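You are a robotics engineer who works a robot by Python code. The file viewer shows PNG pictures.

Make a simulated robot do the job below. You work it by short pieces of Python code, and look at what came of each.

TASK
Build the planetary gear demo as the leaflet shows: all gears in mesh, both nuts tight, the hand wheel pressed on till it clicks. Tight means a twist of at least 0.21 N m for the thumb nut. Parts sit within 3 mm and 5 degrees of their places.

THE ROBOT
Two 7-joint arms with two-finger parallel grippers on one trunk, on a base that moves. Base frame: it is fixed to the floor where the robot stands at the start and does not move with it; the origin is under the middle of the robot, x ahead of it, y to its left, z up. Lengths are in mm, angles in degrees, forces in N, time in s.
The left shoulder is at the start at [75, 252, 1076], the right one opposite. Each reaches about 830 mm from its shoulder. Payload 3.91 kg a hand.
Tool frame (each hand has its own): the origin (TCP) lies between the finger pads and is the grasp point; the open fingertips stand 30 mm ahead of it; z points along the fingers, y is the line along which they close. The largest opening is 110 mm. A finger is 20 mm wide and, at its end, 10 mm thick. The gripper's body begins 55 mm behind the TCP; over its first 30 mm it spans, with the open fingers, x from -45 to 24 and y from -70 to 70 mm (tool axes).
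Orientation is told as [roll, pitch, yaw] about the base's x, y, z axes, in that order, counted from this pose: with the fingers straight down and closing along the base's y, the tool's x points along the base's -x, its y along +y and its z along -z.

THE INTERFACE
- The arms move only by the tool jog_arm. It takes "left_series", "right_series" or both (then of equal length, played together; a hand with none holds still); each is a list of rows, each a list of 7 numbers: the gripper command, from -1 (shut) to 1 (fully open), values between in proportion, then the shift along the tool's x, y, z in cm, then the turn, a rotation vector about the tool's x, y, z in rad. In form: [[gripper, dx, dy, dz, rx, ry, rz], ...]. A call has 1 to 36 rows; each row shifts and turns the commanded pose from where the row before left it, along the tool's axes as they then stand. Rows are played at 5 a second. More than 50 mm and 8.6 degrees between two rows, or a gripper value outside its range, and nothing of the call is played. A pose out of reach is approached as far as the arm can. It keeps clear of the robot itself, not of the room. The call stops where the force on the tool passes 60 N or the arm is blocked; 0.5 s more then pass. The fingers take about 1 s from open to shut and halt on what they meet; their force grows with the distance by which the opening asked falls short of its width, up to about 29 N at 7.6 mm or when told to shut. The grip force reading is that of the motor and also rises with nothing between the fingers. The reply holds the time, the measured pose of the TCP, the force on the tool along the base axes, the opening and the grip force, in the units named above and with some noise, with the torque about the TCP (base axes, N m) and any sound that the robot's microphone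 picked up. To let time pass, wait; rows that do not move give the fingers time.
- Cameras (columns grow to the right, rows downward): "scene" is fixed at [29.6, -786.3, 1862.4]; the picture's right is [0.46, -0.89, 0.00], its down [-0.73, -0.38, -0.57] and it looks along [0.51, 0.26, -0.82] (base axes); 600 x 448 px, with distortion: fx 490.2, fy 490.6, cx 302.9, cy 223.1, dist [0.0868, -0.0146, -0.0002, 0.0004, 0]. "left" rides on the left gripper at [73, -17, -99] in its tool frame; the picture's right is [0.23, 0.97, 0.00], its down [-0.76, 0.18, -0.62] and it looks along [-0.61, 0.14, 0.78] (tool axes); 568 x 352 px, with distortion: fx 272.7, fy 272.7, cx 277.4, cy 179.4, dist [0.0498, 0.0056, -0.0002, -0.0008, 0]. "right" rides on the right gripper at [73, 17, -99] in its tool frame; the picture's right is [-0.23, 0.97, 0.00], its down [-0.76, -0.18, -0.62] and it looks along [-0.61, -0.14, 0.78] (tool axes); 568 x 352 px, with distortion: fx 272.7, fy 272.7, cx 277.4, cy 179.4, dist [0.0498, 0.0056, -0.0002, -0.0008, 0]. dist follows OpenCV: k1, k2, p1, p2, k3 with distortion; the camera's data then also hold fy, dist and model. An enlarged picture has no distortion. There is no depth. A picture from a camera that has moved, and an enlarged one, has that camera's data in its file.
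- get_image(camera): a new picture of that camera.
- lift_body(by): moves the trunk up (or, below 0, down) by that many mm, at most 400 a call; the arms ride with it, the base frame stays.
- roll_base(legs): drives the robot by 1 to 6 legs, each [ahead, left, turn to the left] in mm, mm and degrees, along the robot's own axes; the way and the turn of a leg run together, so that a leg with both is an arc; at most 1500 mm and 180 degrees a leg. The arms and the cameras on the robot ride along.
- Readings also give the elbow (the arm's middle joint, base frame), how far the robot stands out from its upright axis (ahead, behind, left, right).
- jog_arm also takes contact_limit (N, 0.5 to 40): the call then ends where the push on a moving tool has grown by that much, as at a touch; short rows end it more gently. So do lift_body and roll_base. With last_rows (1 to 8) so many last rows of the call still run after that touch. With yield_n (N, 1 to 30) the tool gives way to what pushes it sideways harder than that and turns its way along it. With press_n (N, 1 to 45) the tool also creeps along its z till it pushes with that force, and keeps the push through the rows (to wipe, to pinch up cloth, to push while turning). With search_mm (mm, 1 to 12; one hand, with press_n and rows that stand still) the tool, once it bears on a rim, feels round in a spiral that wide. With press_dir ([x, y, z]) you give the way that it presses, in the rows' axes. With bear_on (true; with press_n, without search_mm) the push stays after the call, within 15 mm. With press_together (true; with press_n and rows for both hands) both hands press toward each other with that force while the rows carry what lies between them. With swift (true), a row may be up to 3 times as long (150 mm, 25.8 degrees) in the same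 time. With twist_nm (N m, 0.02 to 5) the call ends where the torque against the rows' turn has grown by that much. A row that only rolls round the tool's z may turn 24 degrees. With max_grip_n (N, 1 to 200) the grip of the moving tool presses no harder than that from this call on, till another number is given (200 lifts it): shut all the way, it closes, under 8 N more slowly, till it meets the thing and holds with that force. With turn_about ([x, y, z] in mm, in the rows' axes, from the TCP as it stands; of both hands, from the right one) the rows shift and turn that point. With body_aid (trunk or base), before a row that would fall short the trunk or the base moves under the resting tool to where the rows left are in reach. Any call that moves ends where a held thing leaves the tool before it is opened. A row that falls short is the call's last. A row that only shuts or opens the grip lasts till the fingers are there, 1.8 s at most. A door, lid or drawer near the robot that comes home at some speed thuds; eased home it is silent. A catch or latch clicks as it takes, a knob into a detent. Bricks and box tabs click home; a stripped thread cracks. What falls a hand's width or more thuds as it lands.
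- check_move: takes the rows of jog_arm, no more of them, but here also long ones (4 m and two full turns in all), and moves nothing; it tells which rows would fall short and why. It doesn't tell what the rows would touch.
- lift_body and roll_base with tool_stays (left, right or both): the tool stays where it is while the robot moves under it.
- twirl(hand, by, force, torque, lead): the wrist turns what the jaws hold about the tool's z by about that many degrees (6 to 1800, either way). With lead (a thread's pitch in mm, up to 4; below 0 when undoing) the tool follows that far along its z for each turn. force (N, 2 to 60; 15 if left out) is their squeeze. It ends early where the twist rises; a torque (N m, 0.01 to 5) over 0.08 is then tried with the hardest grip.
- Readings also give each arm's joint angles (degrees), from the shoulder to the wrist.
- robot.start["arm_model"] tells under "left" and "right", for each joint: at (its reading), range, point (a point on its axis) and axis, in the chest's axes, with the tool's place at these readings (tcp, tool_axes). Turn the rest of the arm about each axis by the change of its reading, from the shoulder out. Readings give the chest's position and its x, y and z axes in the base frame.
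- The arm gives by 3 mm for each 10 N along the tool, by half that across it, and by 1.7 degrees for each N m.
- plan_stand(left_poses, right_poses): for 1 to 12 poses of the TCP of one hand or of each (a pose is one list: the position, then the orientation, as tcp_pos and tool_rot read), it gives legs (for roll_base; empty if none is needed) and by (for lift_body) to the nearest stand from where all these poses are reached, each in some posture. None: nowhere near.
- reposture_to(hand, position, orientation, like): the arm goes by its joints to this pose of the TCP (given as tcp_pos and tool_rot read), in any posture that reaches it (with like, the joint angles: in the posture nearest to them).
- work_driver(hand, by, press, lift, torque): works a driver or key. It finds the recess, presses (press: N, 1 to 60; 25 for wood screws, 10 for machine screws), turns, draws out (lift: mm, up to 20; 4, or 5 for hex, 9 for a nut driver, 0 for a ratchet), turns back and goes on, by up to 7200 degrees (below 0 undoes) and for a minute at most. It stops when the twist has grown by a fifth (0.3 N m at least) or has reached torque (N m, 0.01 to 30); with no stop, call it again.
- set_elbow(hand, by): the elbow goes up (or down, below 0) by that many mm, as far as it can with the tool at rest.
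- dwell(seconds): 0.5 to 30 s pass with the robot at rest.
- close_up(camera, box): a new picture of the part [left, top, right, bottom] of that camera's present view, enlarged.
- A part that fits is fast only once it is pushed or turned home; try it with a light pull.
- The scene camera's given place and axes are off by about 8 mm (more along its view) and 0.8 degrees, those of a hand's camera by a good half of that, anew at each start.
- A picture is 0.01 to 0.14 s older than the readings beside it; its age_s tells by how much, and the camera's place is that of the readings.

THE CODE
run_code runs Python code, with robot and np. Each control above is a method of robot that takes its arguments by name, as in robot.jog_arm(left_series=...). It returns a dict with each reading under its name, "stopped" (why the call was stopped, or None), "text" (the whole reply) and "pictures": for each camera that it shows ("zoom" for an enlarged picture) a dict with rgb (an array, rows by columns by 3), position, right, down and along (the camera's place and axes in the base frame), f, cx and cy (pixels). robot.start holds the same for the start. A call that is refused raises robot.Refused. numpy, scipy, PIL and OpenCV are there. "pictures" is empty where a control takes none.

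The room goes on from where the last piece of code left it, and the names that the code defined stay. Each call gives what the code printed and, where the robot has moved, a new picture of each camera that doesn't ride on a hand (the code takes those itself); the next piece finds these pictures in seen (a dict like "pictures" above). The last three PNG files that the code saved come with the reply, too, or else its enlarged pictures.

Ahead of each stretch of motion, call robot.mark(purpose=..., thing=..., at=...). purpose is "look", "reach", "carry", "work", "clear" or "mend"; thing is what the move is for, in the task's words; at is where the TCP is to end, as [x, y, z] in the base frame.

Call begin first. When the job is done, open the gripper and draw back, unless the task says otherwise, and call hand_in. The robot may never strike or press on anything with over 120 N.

Request:
begin()

```text
The code runs in /workdir/runs/start0.
time: 0.0
left_tcp_pos: [385.3, 194.7, 1134.1]
left_tool_rot: [0.0, 0.0, 0.0]
left_wrist_force: [0.2, 0.1, -0.4]
left_ft_torque: [-0.02, 0.02, 0.01]
left_width: 110.3
left_finger_force: 0.0
left_joint angles: [142.3, 43.1, -67.9, 113.4, 121.1, -115.2, 80.6]
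left_elbow: [318.2, 458.8, 1181.8]
right_tcp_pos: [345.2, -119.4, 1162.9]
right_tool_rot: [-0.1, -0.1, 0.0]
right_wrist_force: [0.1, 0.4, 0.3]
right_ft_torque: [-0.02, 0.0, 0.02]
right_width: 109.9
right_finger_force: 0.0
right_joint angles: [144.1, 29.2, -62.6, 111.8, -54.0, 115.2, -84.0]
right_elbow: [347.6, -390.9, 1206.7]
trunk travel left (down, up): [-340.0, 174.0]
robot x, y, heading: [-3.3, 3.1, -0.2]
stands out: [432.0, 308.0, 532.0, 464.0]
chest position: [57.8, -1.0, 1086.8]
chest axes: [[0.8538, 0.0, -0.5206], [0.0, 1.0, 0.0], [0.5206, 0.0, 0.8538]]
at 0 s; pictures: scene
```

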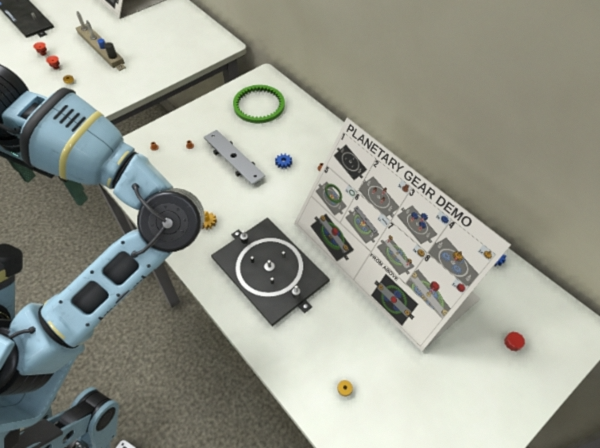

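```python
from PIL import Image
import cv2, json
print(robot.start.keys())
def save(p,name,scale=1):
    im=Image.fromarray(p['rgb'])
    if scale!=1: im=im.resize((int(im.width*scale),int(im.height*scale)),Image.LANCZOS)
    im.save(name)
r=robot.close_up(camera='scene',box=[290,110,520,360])
print(r['text']); p=r['pictures']['zoom']; print(p['rgb'].shape,{k:v for k,v in p.items() if k!='rgb'})
save(p,'a.png',1.5)
for c in ['left','right']:
    r=robot.get_image(camera=c); p=r['pictures'][c]; save(p,c+'.png',1.5);print({k:v for k,v in p.items() if k!='rgb'})
print(robot.start['arm_model'])
```

```text
dict_keys(['stopped', 'text', 'time', 'left_tcp_pos', 'left_tool_rot', 'left_wrist_force', 'left_ft_torque', 'left_width', 'left_finger_force', 'left_joint angles', 'left_elbow', 'right_tcp_pos', 'right_tool_rot', 'right_wrist_force', 'right_ft_torque', 'right_width', 'right_finger_force', 'right_joint angles', 'right_elbow', 'trunk travel left (down, up)', 'robot x, y, heading', 'stands out', 'chest position', 'chest axes', 'pictures', 'arm_model'])
1.80 times; it has an f, cx and cy of its own
(447, 600, 3) {'position': array([  29.6, -786.3, 1862.4]), 'right': array([ 0.4583, -0.8888,  0.    ]), 'down': array([-0.7293, -0.3761, -0.5716]), 'along': array([ 0.5081,  0.262 , -0.8205]), 'f': 881.6, 'cx': 119.4, 'cy': 202.2, 'age_s': 0.112}
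{'position': array([ 311.8,  178.3, 1233.3]), 'right': array([-0.2278,  0.9737,  0.0017]), 'down': array([0.7611, 0.177 , 0.624 ]), 'along': array([ 0.6073,  0.1434, -0.7814]), 'f': 272.7, 'cx': 277.4, 'cy': 179.4, 'fy': 272.7, 'dist': array([ 0.0498,  0.0056, -0.0002, -0.0008,  0.    ]), 'model': 'radial', 'age_s': 0.031}
{'position': array([ 271.6, -102.5, 1262.1]), 'right': array([2.277e-01, 9.737e-01, 6.000e-04]), 'down': array([ 0.7599, -0.1781,  0.6251]), 'along': array([ 0.6088, -0.1419, -0.7806]), 'f': 272.7, 'cx': 277.4, 'cy': 179.4, 'fy': 272.7, 'dist': array([ 0.0498,  0.0056, -0.0002, -0.0008,  0.    ]), 'model': 'radial', 'age_s': 0.027}
{'left': {'at': [142.25, 43.08, -67.95, 113.38, 121.12, -115.17, 80.6], 'range': [[-66.0, 170.0], [-23.0, 147.0], [-147.0, 147.0], [2.0, 144.0], [-164.0, 164.0], [-115.0, 115.0], [-172.0, 172.0]], 'point': [[20.0, 182.0, 0.0], [20.0, 252.0, 0.0], [64.6, 320.2, 57.7], [171.5, 459.0, 214.1], [175.7, 382.0, 282.1], [156.0, 195.6, 374.3], [184.6, 195.5, 327.3]], 'axis': [[0.0, -1.0, 0.0], [-0.7907, 0.0, 0.6122], [-0.4472, -0.683, -0.5776], [0.8899, -0.2742, -0.3646], [0.0943, 0.8925, -0.4412], [-0.8421, -0.1649, -0.5135], [-0.5207, 0.0005, 0.8537]], 'slides': [False, False, False, False, False, False, False], 'tcp': [254.9, 195.5, 212.1], 'tool_axes': [[-0.8537, -0.0016, -0.5207], [-0.0011, 1.0, -0.0012], [0.5207, -0.0005, -0.8537]]}, 'right': {'at': [144.12, 29.19, -62.56, 111.84, -53.96, 115.16, -84.02], 'range': [[-66.0, 170.0], [-23.0, 147.0], [-147.0, 147.0], [2.0, 144.0], [-164.0, 164.0], [-115.0, 115.0], [-172.0, 172.0]], 'point': [[20.0, -182.0, 0.0], [20.0, -252.0, 0.0], [71.1, -300.7, 70.6], [186.7, -391.1, 254.0], [170.0, -307.5, 311.4], [107.0, -119.3, 376.8], [135.7, -119.4, 329.9]], 'axis': [[0.0, -1.0, 0.0], [0.8103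, 0.0, -0.586], [0.5116, -0.4877, 0.7074], [-0.8508, -0.4023, 0.338], [-0.3014, 0.9006, 0.3131], [-0.8486, -0.1036, -0.5188], [0.5217, -0.0009, -0.8531]], 'slides': [False, False, False, False, False, False, False], 'tcp': [206.1, -119.5, 214.7], 'tool_axes': [[-0.8531, 0.0005, -0.5217], [0.001, 1.0, -0.0005], [0.5217, -0.0009, -0.8531]]}}
at 0 s; pictures: a.png, left.png, right.png
```

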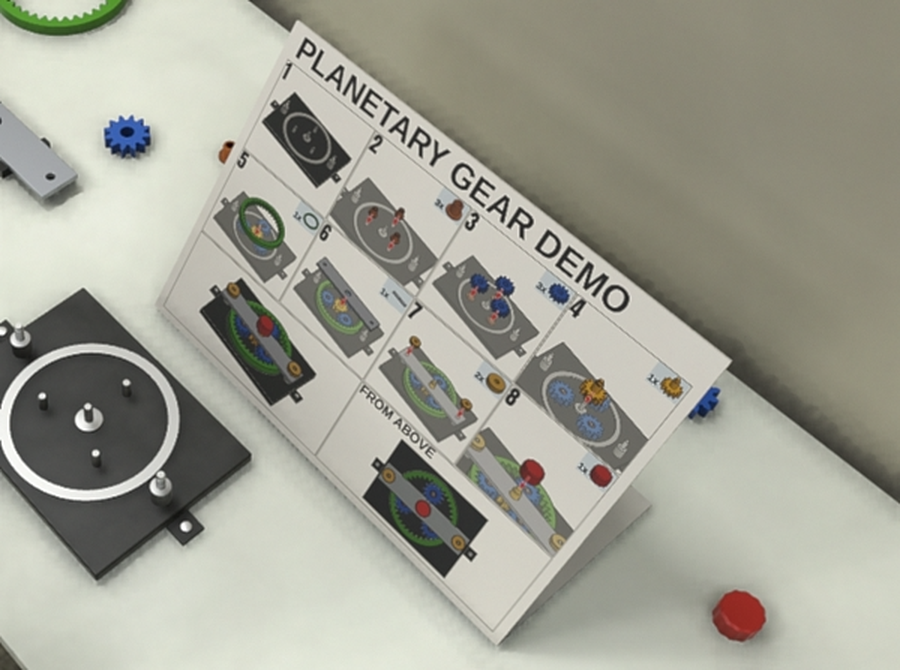

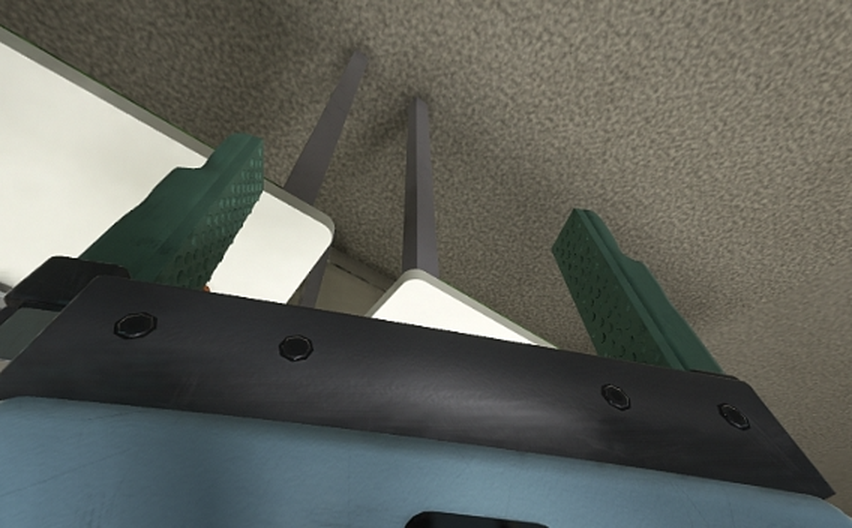

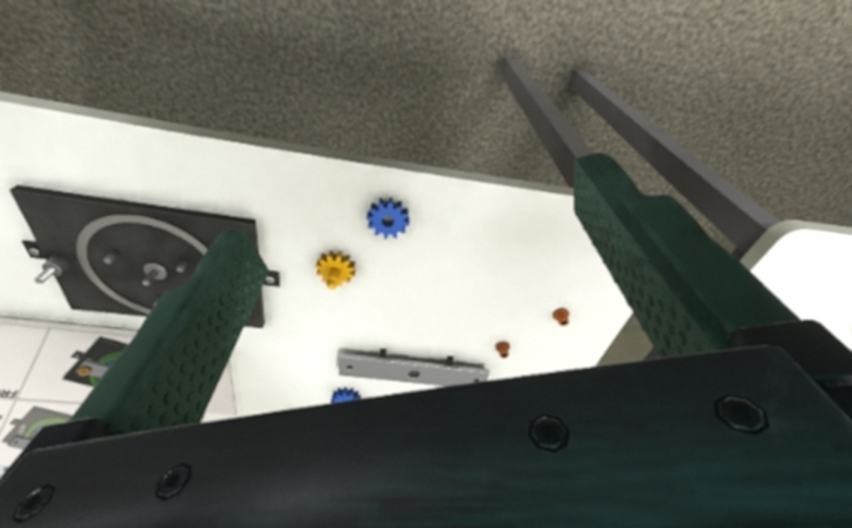

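```python
def zoom(cam,box):
    return robot.close_up(camera=cam,box=[float(b) for b in box])['pictures']['zoom']
def ray(p,u,v):
    if 'dist' in p:
        K=np.array([[p['f'],0,p['cx']],[0,p.get('fy',p['f']),p['cy']],[0,0,1]])
        x,y=cv2.undistortPoints(np.array([[[u,v]]],float),K,np.array(p['dist']))[0,0]
    else:
        x,y=(u-p['cx'])/p['f'],(v-p['cy'])/p['f']
    d=x*np.array(p['right'])+y*np.array(p['down'])+np.array(p['along'])
    return np.array(p['position'],float),d/np.linalg.norm(d)
def onz(p,u,v,z):
    o,d=ray(p,u,v); return o+d*(z-o[2])/d[2]
def proj(p,X):
    X=np.atleast_2d(np.array(X,float))-np.array(p['position'])
    c=np.stack([X@p['right'],X@p['down'],X@p['along']],1)
    x,y=c[:,0]/c[:,2],c[:,1]/c[:,2]
    if 'dist' in p:
        k1,k2,p1,p2,k3=p['dist']; r2=x*x+y*y; s=1+k1*r2+k2*r2**2+k3*r2**3
        x,y=x*s+2*p1*x*y+p2*(r2+2*x*x),y*s+p1*(r2+2*y*y)+2*p2*x*y
    return np.stack([x*p['f']+p['cx'],y*p.get('fy',p['f'])+p['cy']],1)
S0=robot.get_image(camera='scene')['pictures']['scene']
# mosaic at 6x
def mosaic(x0,y0,x1,y1,sc=6):
    f=490.2*sc; W=int((x1-x0)*sc);H=int((y1-y0)*sc)
    cx=(302.9-x0)*sc; cy=(223.1-y0)*sc
    acc=np.zeros((H,W,3));w=np.zeros((H,W,1))
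    for x in np.arange(x0-10,x1,85):
        for y in np.arange(y0-10,y1,62):
            xa=min(max(0,x),500);ya=min(max(0,y),373)
            p=zoom('scene',[xa,ya,xa+100,ya+74.6])
            s=f/p['f']
            M=np.array([[s,0,cx-s*p['cx']],[0,s,cy-s*p['cy']]])
            a=cv2.warpAffine(p['rgb'].astype(np.float32),M,(W,H));m=cv2.warpAffine(np.ones(p['rgb'].shape[:2],np.float32),M,(W,H))
            m=(m>0.999)[...,None]; acc+=a*m;w+=m
    q={k:p[k] for k in ['position','right','down','along']}; q.update(f=f,cx=cx,cy=cy,rgb=(acc/np.maximum(w,1)).astype(np.uint8))
    return q
L=mosaic(285,105,520,360)
save(L,'a.png')
```

```text
at 0 s; pictures: a.png
```

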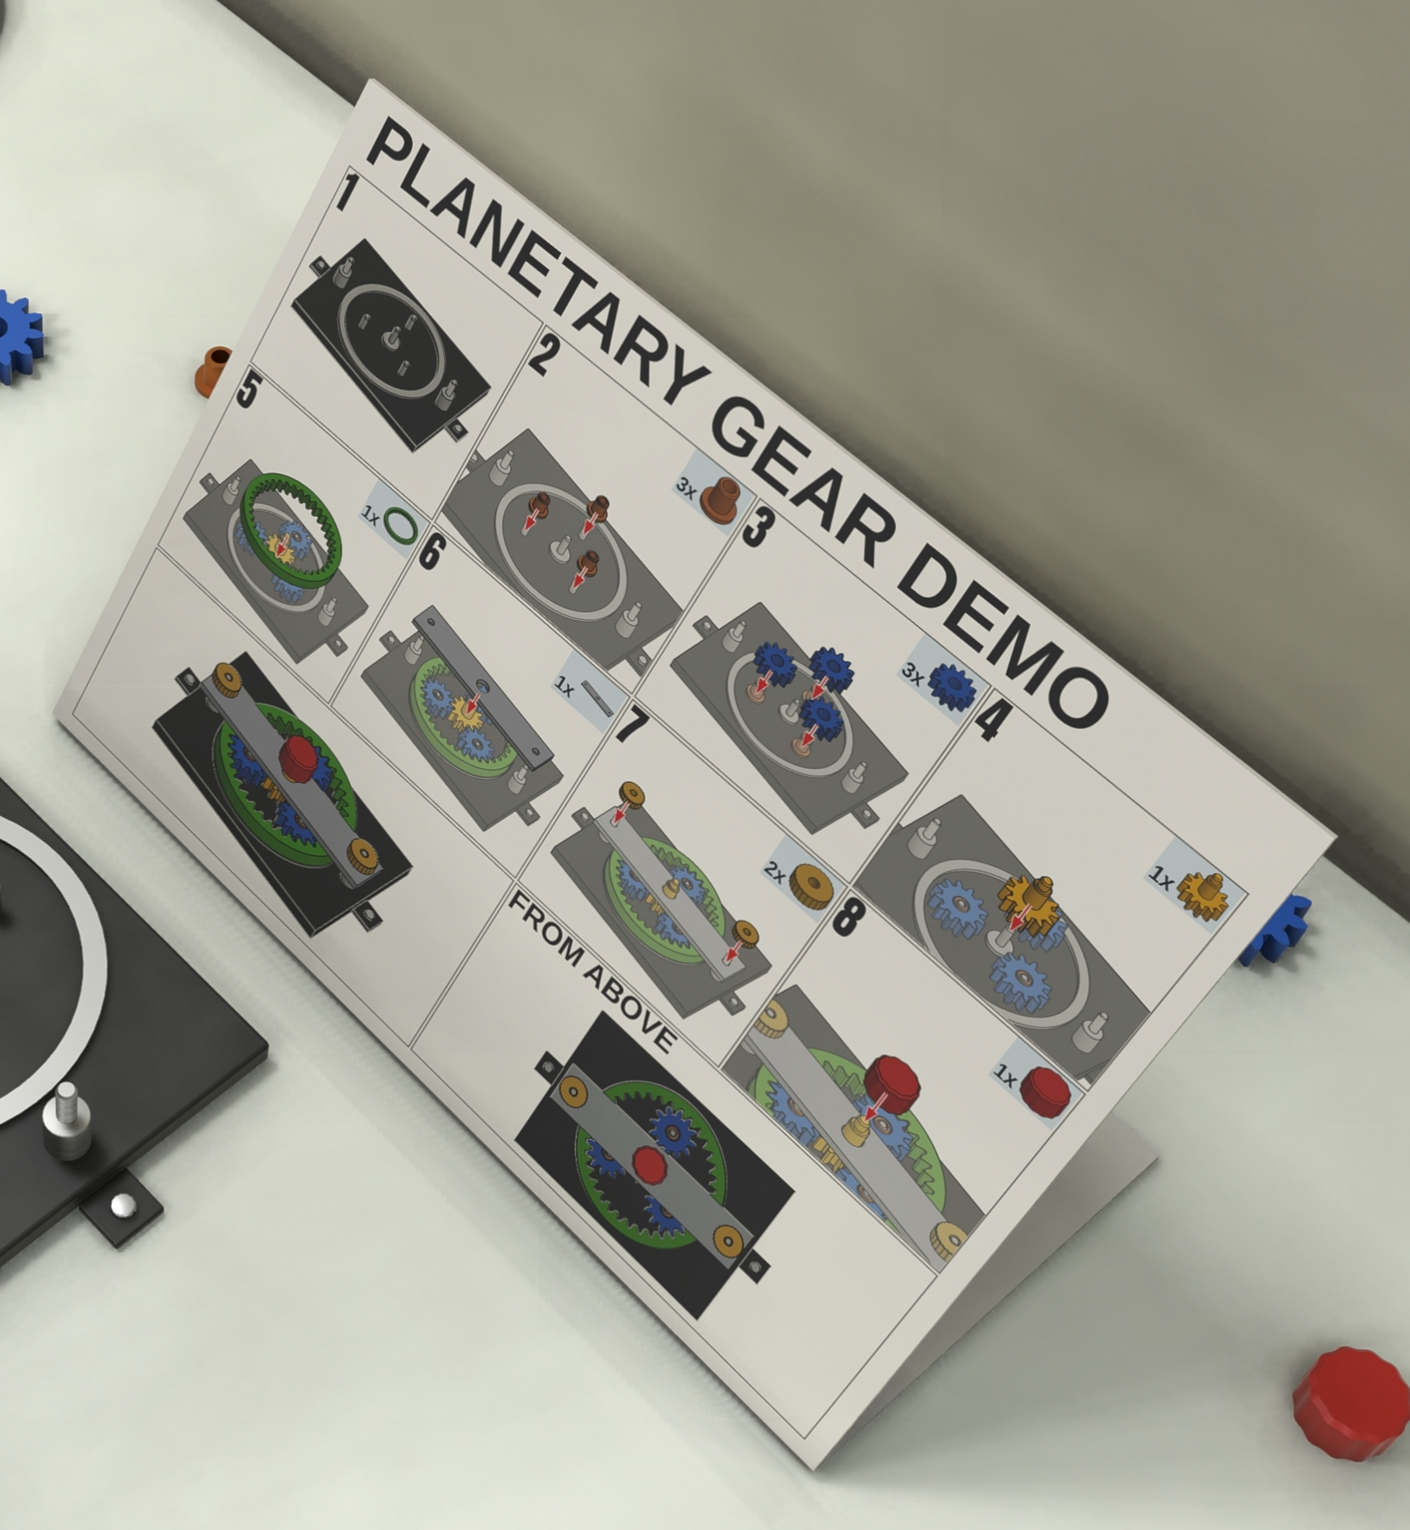

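```python
src=np.float32([[371,79],[1337,839],[815,1470],[55,718]]);W,H=1900,1400
M=cv2.getPerspectiveTransform(src,np.float32([[0,0],[W,0],[W,H],[0,H]]))
Image.fromarray(cv2.warpPerspective(L['rgb'],M,(W,H),flags=cv2.INTER_CUBIC)).save('a.png')
A=mosaic(120,70,340,340); save(A,'b.png')
B=mosaic(0,0,200,130); save(B,'c.png')
```

```text
at 0 s; pictures: a.png, b.png, c.png
```

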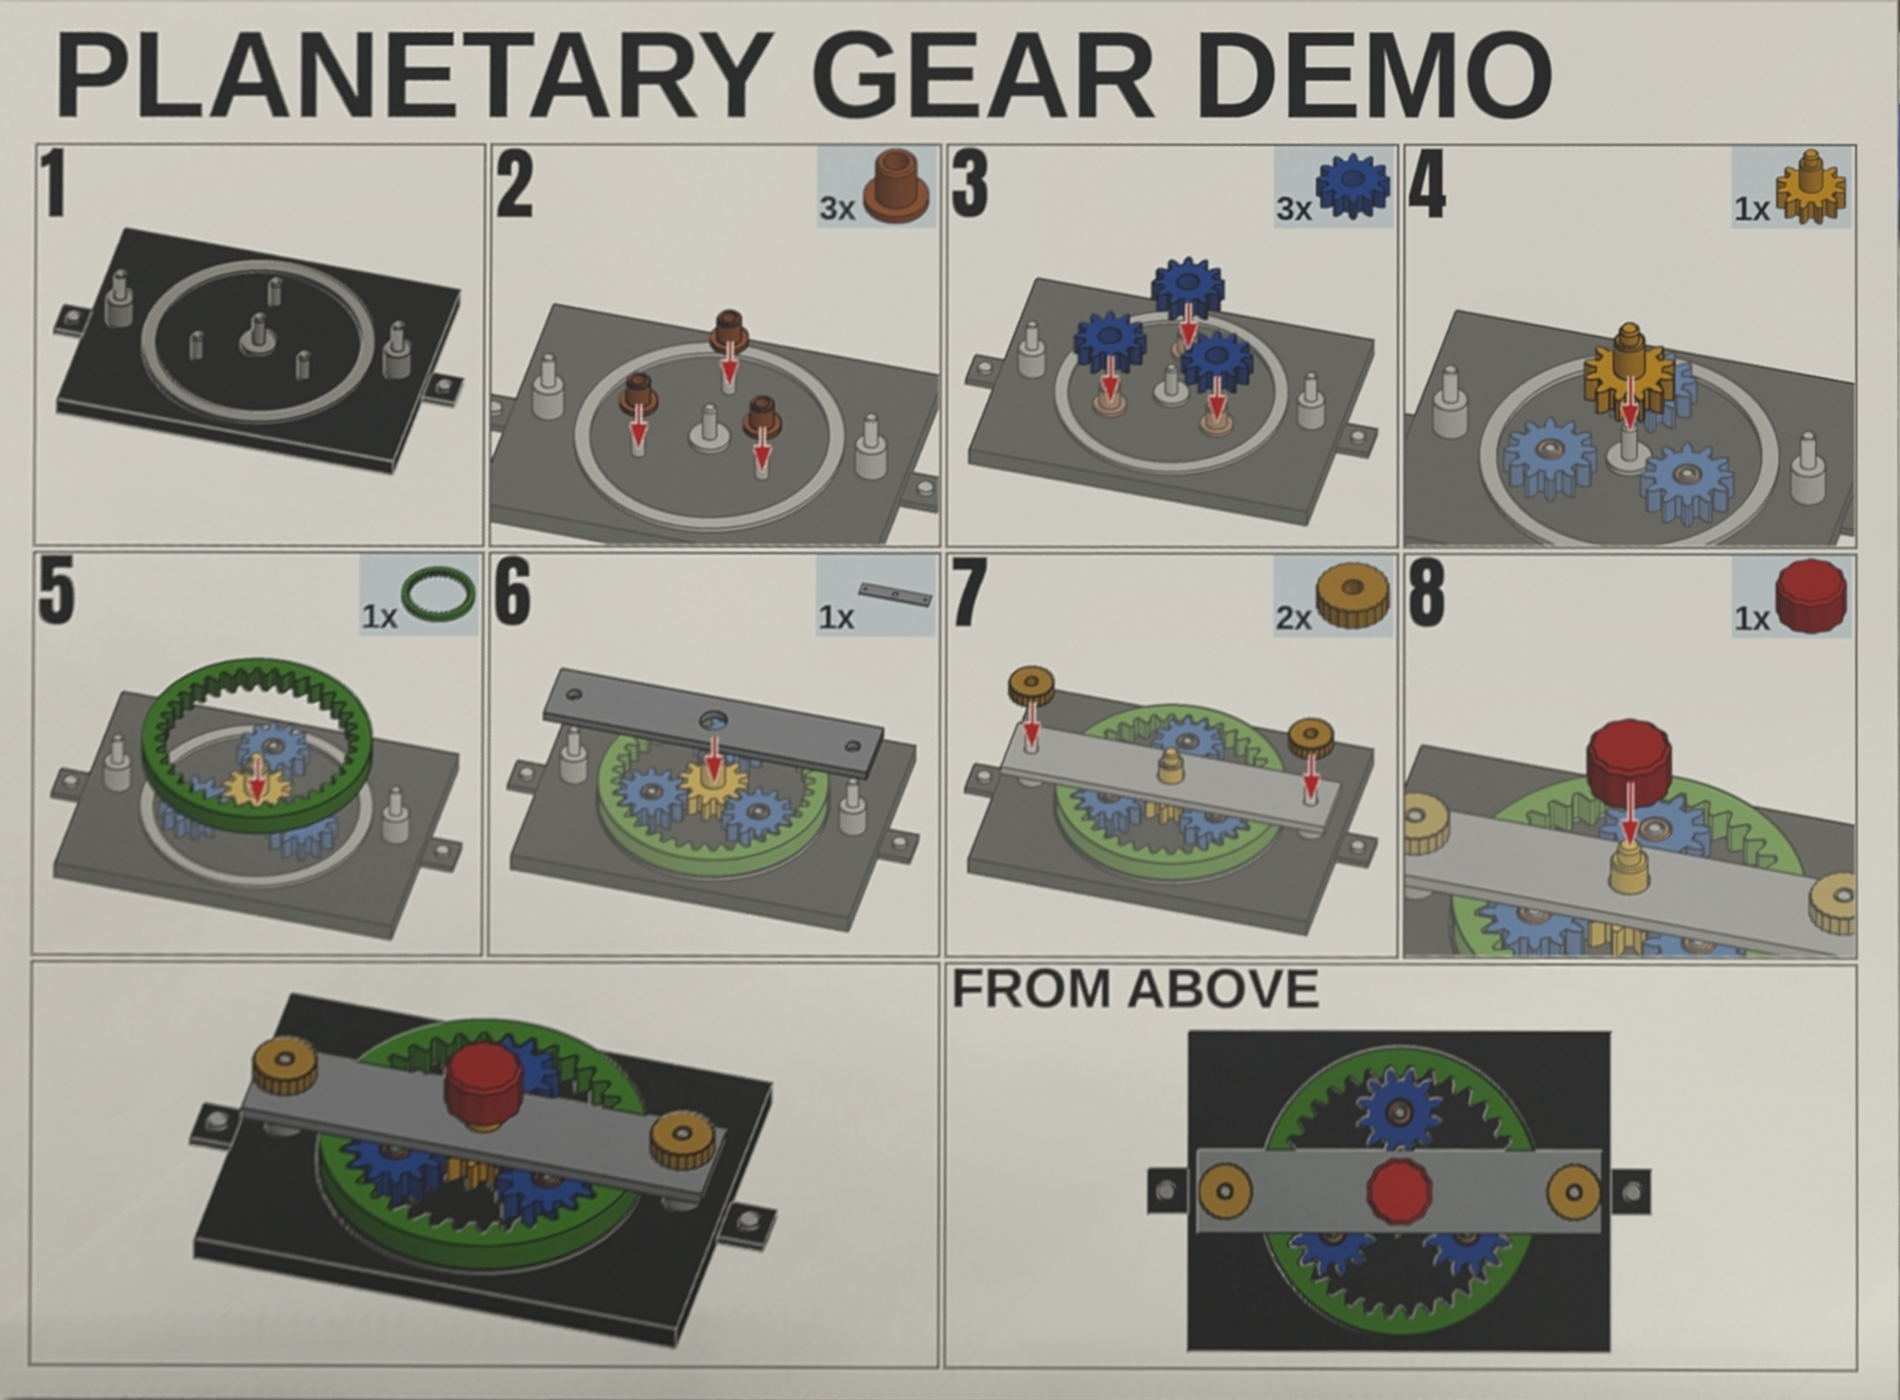

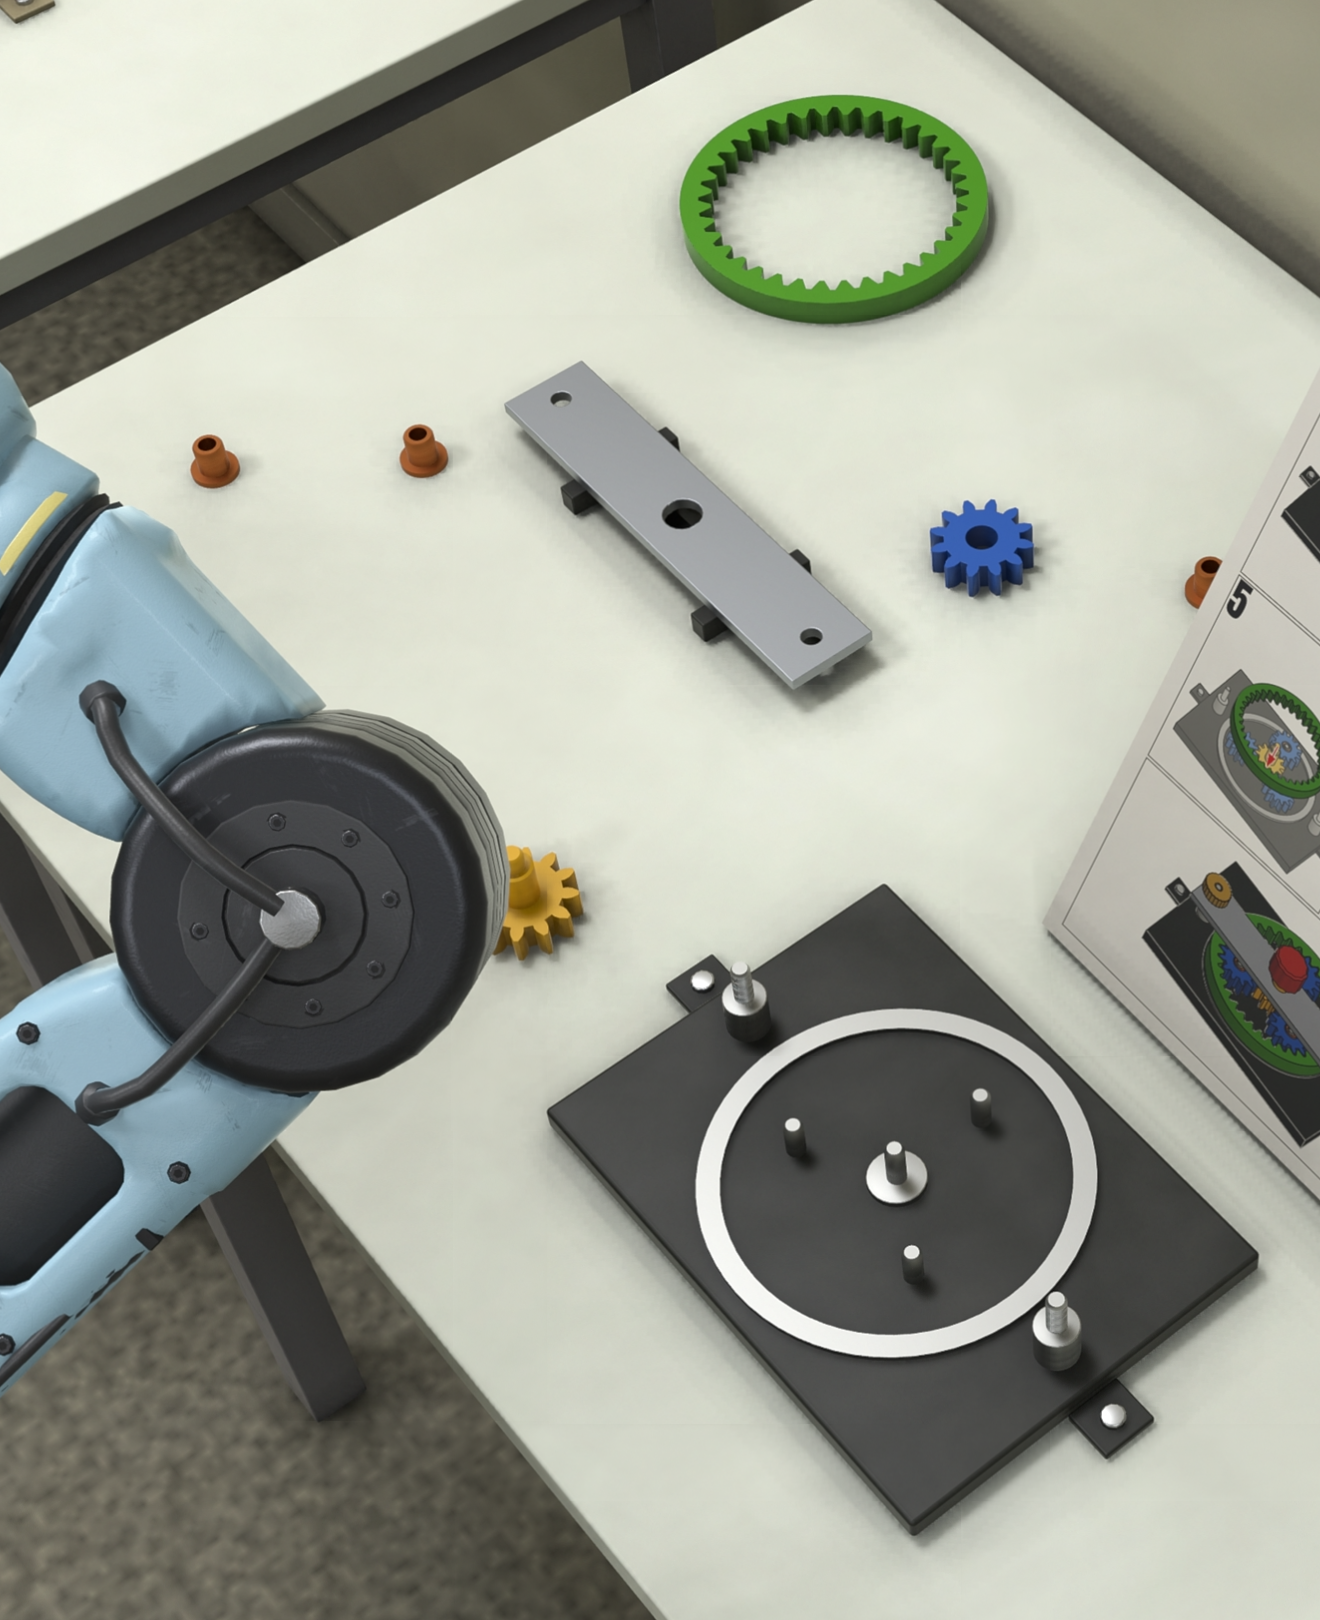

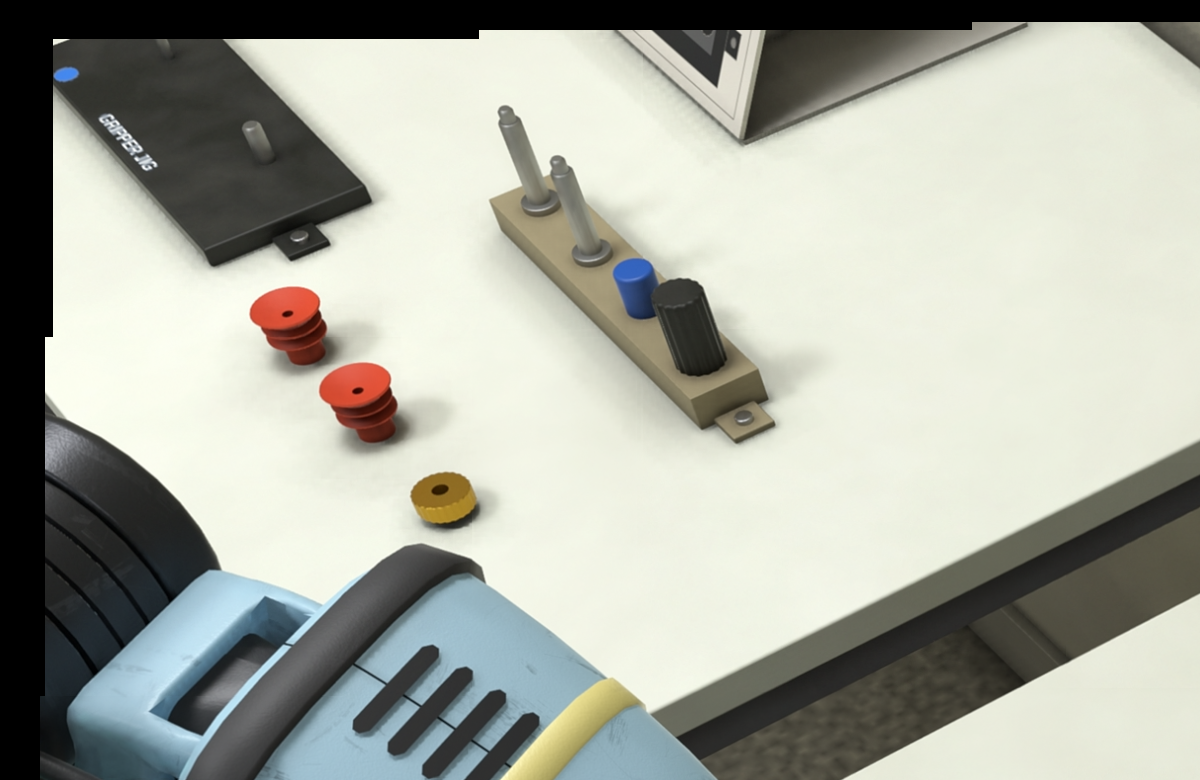

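```python
C=mosaic(280,220,600,448,4); save(C,'a.png')
R0=zoom('right',[0,60,280,234]); save(R0,'b.png',2)
R1=zoom('right',[180,110,420,280]); save(R1,'c.png',2)
print({k:v for k,v in R0.items() if k!='rgb'},{k:v for k,v in R1.items() if k!='rgb'})
```

```text
{'position': array([ 271.6, -102.5, 1262.1]), 'right': array([2.277e-01, 9.737e-01, 6.000e-04]), 'down': array([ 0.7599, -0.1781,  0.6251]), 'along': array([ 0.6088, -0.1419, -0.7806]), 'f': 554.2, 'cx': 548.5, 'cy': 240.2, 'age_s': 0.027} {'position': array([ 271.6, -102.5, 1262.1]), 'right': array([2.277e-01, 9.737e-01, 6.000e-04]), 'down': array([ 0.7599, -0.1781,  0.6251]), 'along': array([ 0.6088, -0.1419, -0.7806]), 'f': 566.2, 'cx': 238.0, 'cy': 143.4, 'age_s': 0.027}
at 0 s; pictures: a.png, b.png, c.png
```

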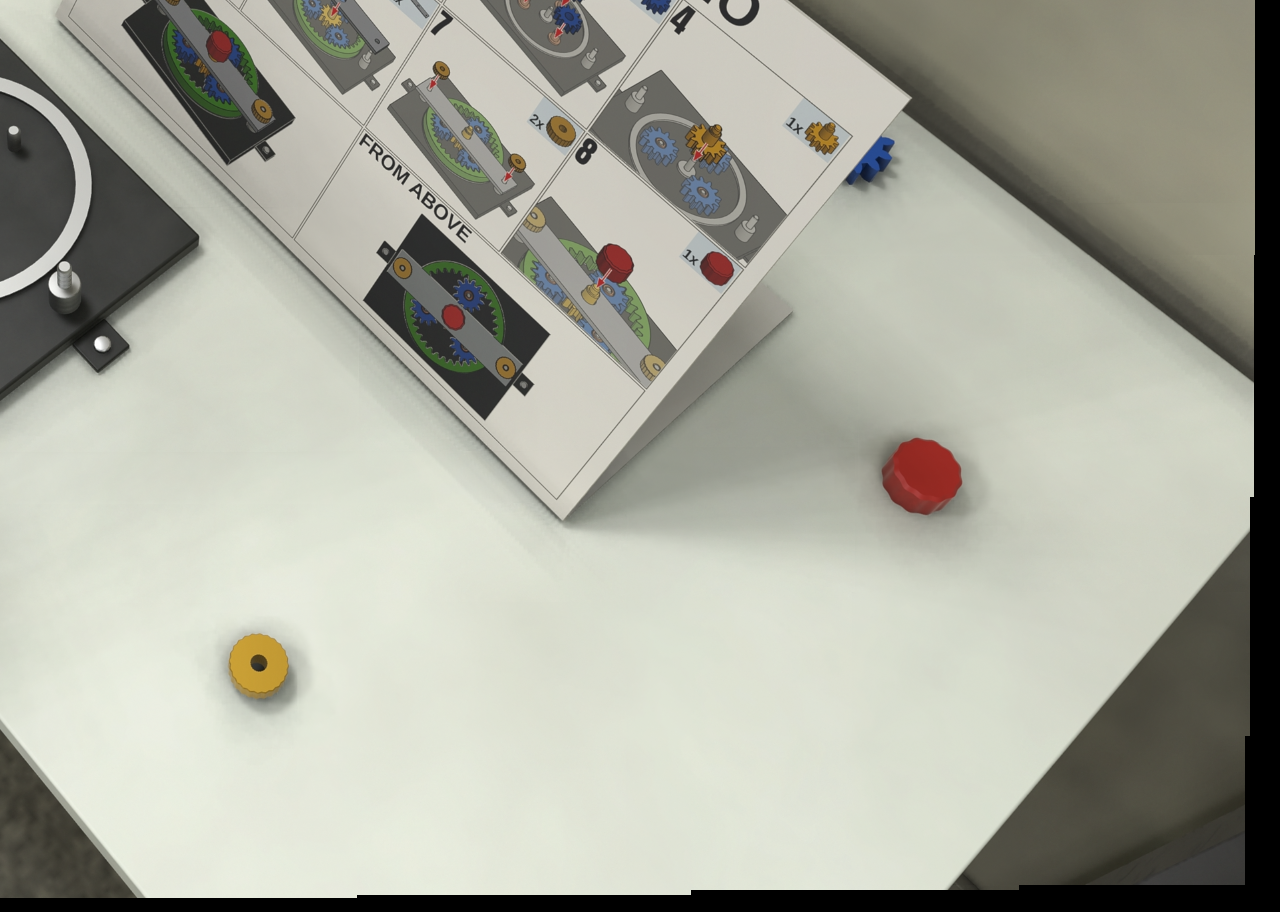

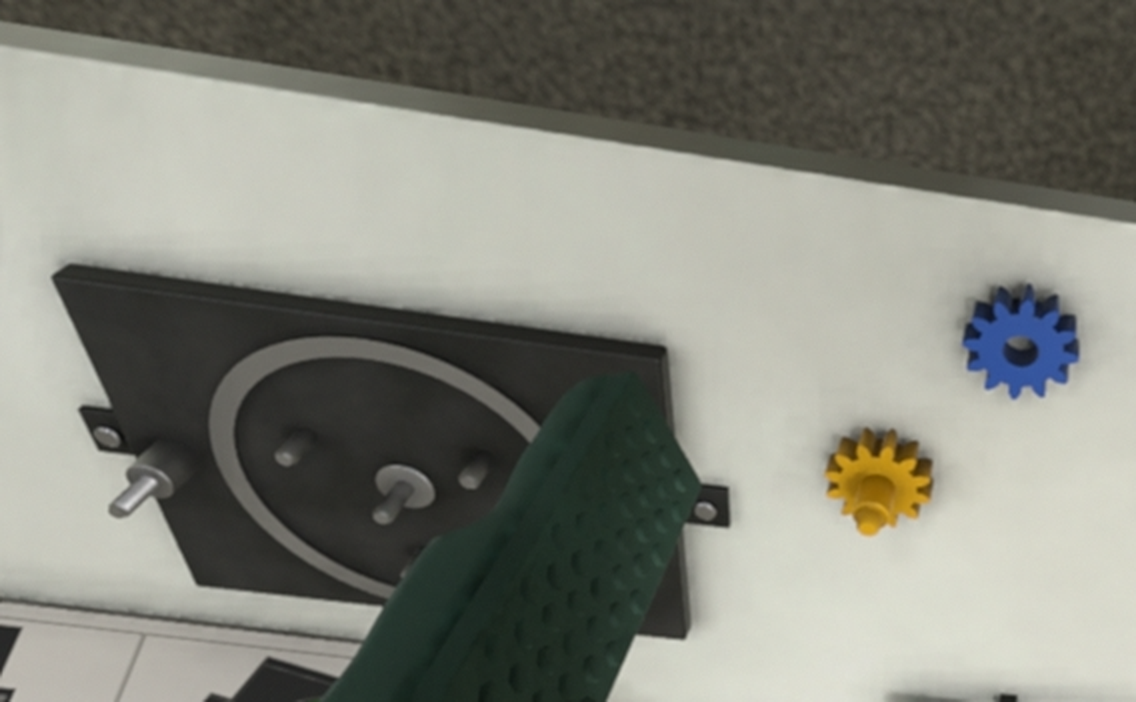

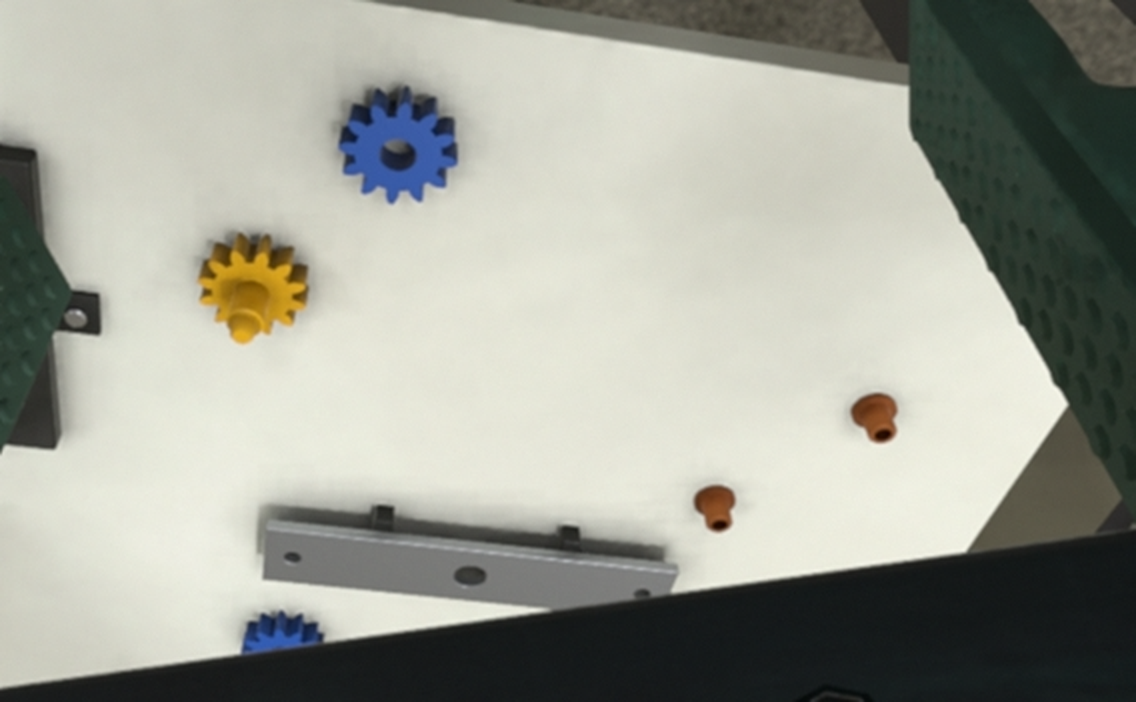

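```python
np.set_printoptions(precision=1,suppress=True)
def tri(*obs):
    Aa=np.zeros((3,3));b=np.zeros(3);rs=[]
    for p,u,v in obs:
        o,d=ray(p,u,v);Mx=np.eye(3)-np.outer(d,d);Aa+=Mx;b+=Mx@o;rs.append((o,Mx))
    X=np.linalg.solve(Aa,b)
    return X,np.array([np.linalg.norm(Mx@(X-o)) for o,Mx in rs])
for n,a,(p,u,v) in [('cornerNR',(913,1523),(R0,53,276)),('cornerNL',(548,1111),(R0,666,358)),('cornerFL',(885,884),(R0,688,637)),('cornerFR',(1258,1253),(R0,198,584)),
  ('screwL',(702,980),(R0,706,511)),('screwR',(1113,1415),(R0,106,437)),('studR',(1057,1299),(R0,119,510)),('pinC',(894,1148),(R0,382,516)),('pinR',(911,1252),(R0,285,457)),('pinL',(793,1125),(R0,469,481)),
  ('b1',(207,444),(R1,883,434)),('b2',(417,433),(R1,719,524)),('brC',(682,514),(R1,470,575)),('brR',(811,636),(R1,292,557)),('sun',(515,853),(R1,241,334))]:
    print(n,*tri((A,*a),(p,u/2,v/2)))
```

```text
cornerNR [ 376.3 -535.2  883.2] [2.6 2.6]
cornerNL [ 461.6 -324.9  883.5] [4. 4.]
cornerFL [ 612.7 -388.4  885.4] [2.2 2.2]
cornerFR [ 528.6 -597.4  884.3] [1.5 1.5]
screwL [ 540.6 -345.4  882.9] [3.2 3.2]
screwR [ 447.2 -578.4  880. ] [2.3 2.3]
studR [ 459.9 -548.9  922.2] [1.8 1.8]
pinC [ 494.5 -461.6  909.1] [2.3 2.3]
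pinR [ 461.8 -487.   902.6] [2.3 2.3]
pinL [ 489.  -420.5  903.3] [2.8 2.8]
b1 [668.8  -9.9 908.7] [1.4 1.4]
b2 [719.9 -86.6 904.5] [1. 1.]
brC [ 736.9 -215.   899.4] [1.4 1.4]
brR [ 704.1 -300.3  897.4] [1.7 1.7]
sun [ 539.6 -262.9  917.4] [2.4 2.4]
at 0 s; pictures: none, as the robot has not moved
```

```python
zt=875
pts={'b1':(A,215,468,zt+2),'b2':(A,424,458,zt+2),'b3':(A,1209,566,zt+18),'p2':(A,981,538,zt+12),'ring':(A,834,199,zt+12),'bridge':(A,682,514,zt+18),'sun':(A,515,853,zt+40),
'pinC':(A,896,1176,zt+12),'nut':(C,259,662,zt+10),'wheel':(C,924,469,zt+20),'p3':(C,862,148,zt+12),
'leafNL':(L,55,720,zt),'leafNR':(L,815,1470,zt),'leafBR':(L,1158,1158,zt),
'tabFL':(S0,267,63,zt),'tabNL':(S0,103,148,zt),'tabN2':(S0,312,447,zt),'tabF2':(S0,599,319,zt),'tabR1':(S0,599,354,zt),'tabR2':(S0,522,447,zt),'tab2FR':(S0,247,47,zt),'tab2NR':(S0,108,116,zt)}
th=np.radians(-22.2); ef=np.array([np.cos(th),np.sin(th),0]); el=np.array([-np.sin(th),np.cos(th),0])
P0={n:onz(*v) for n,v in pts.items()}
for n,X in P0.items(): print(n,X,'  table f,l:',np.array([(X-P0['pinC'])@ef,(X-P0['pinC'])@el]))
print('robot',np.array([-P0['pinC']@ef,-P0['pinC']@el]))
# leaflet top
for (u,v,ref) in [(371,79,'leafNL'),(1337,839,'leafNR')]:
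    o,d=ray(L,u,v); t=((P0[ref]-o)@el)/(d@el); X=o+t*d; print(X,np.array([(X-P0['pinC'])@ef,(X-P0['pinC'])@el]))
print(robot.start['text'])
```

```text
b1 [678.1   1.9 877. ]   table f,l: [ -3.  499.2]
b2 [727.1 -79.4 877. ]   table f,l: [ 73.1 442.4]
b3 [ 819.7 -433.9  893. ]   table f,l: [292.8 149.2]
p2 [ 793.1 -334.4  887. ]   table f,l: [230.6 231.2]
ring [ 954.6 -164.9  887. ]   table f,l: [316.1 449.2]
bridge [ 740.  -212.3  893. ]   table f,l: [135.3 324.3]
sun [ 538.2 -262.7  915. ]   table f,l: [-32.5 201.3]
pinC [ 492.2 -461.4  887. ]   table f,l: [0. 0.]
nut [ 325.4 -726.8  885. ]   table f,l: [ -54.2 -308.7]
wheel [ 570.1 -992.1  895. ]   table f,l: [ 272.6 -461.9]
p3 [ 752.9 -914.7  887. ]   table f,l: [ 412.6 -321.2]
leafNL [ 626.2 -454.6  875. ]   table f,l: [121.5  56.9]
leafNR [ 467.6 -836.5  875. ]   table f,l: [ 118.9 -356.6]
leafBR [ 639.1 -909.1  875. ]   table f,l: [ 305.1 -359. ]
tabFL [1133.3  -90.3  875. ]   table f,l: [453.3 585.8]
tabNL [613.1 122.4 875. ]   table f,l: [-108.7  586.2]
tabN2 [ 202.9 -715.7  875. ]   table f,l: [-171.8 -344.7]
tabF2 [  708.  -1136.9   875. ]   table f,l: [ 455.  -543.9]
tabR1 [  628.8 -1147.9   875. ]   table f,l: [ 385.9 -584. ]
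tabR2 [  382.7 -1052.6   875. ]   table f,l: [ 121.9 -588.8]
tab2FR [1172.7    5.9  875. ]   table f,l: [453.4 689.8]
tab2NR [716.5 190.8 875. ]   table f,l: [-38.8 688.6]
robot [-630.1  241.2]
[ 766.3 -511.8 1133.2] [272.7  56.9]
[ 616.9 -897.4 1118. ] [ 280.2 -356.6]
time: 0.0
left_tcp_pos: [385.3, 194.7, 1134.1]
left_tool_rot: [0.0, 0.0, 0.0]
left_wrist_force: [0.2, 0.1, -0.4]
left_ft_torque: [-0.02, 0.02, 0.01]
left_width: 110.3
left_finger_force: 0.0
left_joint angles: [142.3, 43.1, -67.9, 113.4, 121.1, -115.2, 80.6]
left_elbow: [318.2, 458.8, 1181.8]
right_tcp_pos: [345.2, -119.4, 1162.9]
right_tool_rot: [-0.1, -0.1, 0.0]
right_wrist_force: [0.1, 0.4, 0.3]
right_ft_torque: [-0.02, 0.0, 0.02]
right_width: 109.9
right_finger_force: 0.0
right_joint angles: [144.1, 29.2, -62.6, 111.8, -54.0, 115.2, -84.0]
right_elbow: [347.6, -390.9, 1206.7]
trunk travel left (down, up): [-340.0, 174.0]
robot x, y, heading: [-3.3, 3.1, -0.2]
stands out: [432.0, 308.0, 532.0, 464.0]
chest position: [57.8, -1.0, 1086.8]
chest axes: [[0.8538, 0.0, -0.5206], [0.0, 1.0, 0.0], [0.5206, 0.0, 0.8538]]
at 0 s; pictures: none, as the robot has not moved
```

```python
from scipy.spatial.transform import Rotation as Ro, Slerp
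O=np.array([493,-461.5,0.]); TH=-22.2
def T(f,l,z): return O+f*ef+l*el+np.array([0,0,z])
def Ti(X): X=np.array(X,float); return np.array([(X-O)@ef,(X-O)@el,X[2]])
R0t=np.diag([-1.,1,-1])
def Rm(rpy): return Ro.from_euler('xyz',rpy,degrees=True).as_matrix()@R0t
def rpy(R): return Ro.from_matrix(R@R0t.T).as_euler('xyz',degrees=True)
print(Ti(onz(R1,398/2,155/2,888)))
def pose(f,l,z,yaw=0,pitch=0,roll=0): return [float(x) for x in list(T(f,l,z))+[roll,pitch,yaw+TH]]
def endstand(legs,xyh):
    x,y,h=xyh
    for a,l,t in legs:
        n=50
        for i in range(n):
            hh=np.radians(h+t/n/2); x+=(a*np.cos(hh)-l*np.sin(hh))/n; y+=(a*np.sin(hh)+l*np.cos(hh))/n; h+=t/n
    return np.r_[Ti([x,y,0])[:2],h-TH]
def ps(**k):
    try:
        r=robot.plan_stand(**k); 
        print(r['text'][:400]); 
        if r.get('legs') is not None: print('   ->',endstand(r['legs'],robot.start['robot x, y, heading']))
    except robot.Refused as e: print('refused',e)
ps(left_poses=[pose(0,0,920),pose(-3,499,910)])
ps(left_poses=[pose(293,149,910)])
ps(right_poses=[pose(293,149,910)])
ps(left_poses=[pose(0,0,920),pose(-3,499,910),pose(293,149,910),pose(250,449,910,-90)])
ps(right_poses=[pose(413,-321,910)])
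ps(right_poses=[pose(413,-321,910,45)])
ps(left_poses=[pose(413,-321,910,45)])
ps(right_poses=[pose(273,-462,910)])
```

```text
[-104.6  255.9  888. ]
legs: [[150.0, -225.0, 0.0], [0.0, 0.0, -15.0]]
by: 0.0
   -> [-411.7   90.2    7. ]
legs: [[300.0, -225.0, 0.0], [0.0, 0.0, -30.0]]
by: 0.0
   -> [-272.6  146.4   -8. ]
legs: [[300.0, -75.0, 0.0]]
by: 0.0
   -> [-328.8  285.5   22. ]
legs: [[225.0, -300.0, 0.0], [0.0, 0.0, -30.0]]
by: 0.0
   -> [-314.1   48.8   -8. ]
legs: [[150.0, -525.0, 0.0]]
by: 0.0
   -> [-299.3 -187.9   22. ]
legs: [[150.0, -525.0, 0.0]]
by: 0.0
   -> [-299.3 -187.9   22. ]
legs: [[75.0, -525.0, 0.0], [0.0, 0.0, -90.0]]
by: 0.0
   -> [-368.8 -216.   -68. ]
legs: [[150.0, -375.0, 0.0]]
by: 0.0
   -> [-355.5  -48.9   22. ]
at 0 s; pictures: scene
```

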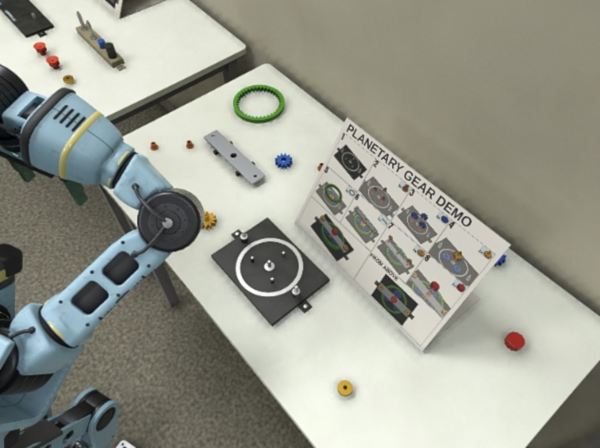

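```python
D=mosaic(0,40,300,448,3); save(D,'a.png')
E=zoom('scene',[450,330,600,448]); save(E,'b.png')
AM=robot.start['arm_model']
def fk(h,q,allp=False):
    m=AM[h]; R=np.eye(3); t=np.zeros(3); P=[];Ax=[]
    for i in range(7):
        p=np.array(m['point'][i]);a=np.array(m['axis'][i]);a=a/np.linalg.norm(a)
        P.append(R@p+t);Ax.append(R@a)
        Ri=Ro.from_rotvec(a*np.radians(q[i]-m['at'][i])).as_matrix()
        t=t+R@(p-Ri@p); R=R@Ri
    tcp=R@np.array(m['tcp'])+t; Rt=R@np.array(m['tool_axes']).T
    return (tcp,Rt,np.array(P),np.array(Ax)) if allp else (tcp,Rt)
s=robot.start; Cp=np.array(s['chest position']); Cr=np.array(s['chest axes']).T
for h in ['left','right']:
    t,R,P,Ax=fk(h,s[h+'_joint angles'],True); print(Cp+Cr@t,rpy(Cr@R)); print((Cr@P.T).T+Cp)
```

```text
[ 385.7  194.7 1135.6] [-0.  -0.1  0.1]
[[  74.9  181.  1076.4]
 [  74.9  251.  1076.4]
 [ 142.9  319.2 1102.5]
 [ 315.5  458.1 1180.5]
 [ 354.4  381.1 1236.5]
 [ 385.4  194.8 1325.6]
 [ 385.5  194.7 1270.6]]
[ 345.9 -120.7 1162.7] [-0.1 -0.1 -0.1]
[[  74.9 -183.  1076.4]
 [  74.9 -253.  1076.4]
 [ 155.3 -301.7 1110. ]
 [ 349.5 -392.1 1206.3]
 [ 365.2 -308.6 1264. ]
 [ 345.7 -120.3 1352.7]
 [ 345.8 -120.5 1297.7]]
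at 0 s; pictures: a.png, b.png
```

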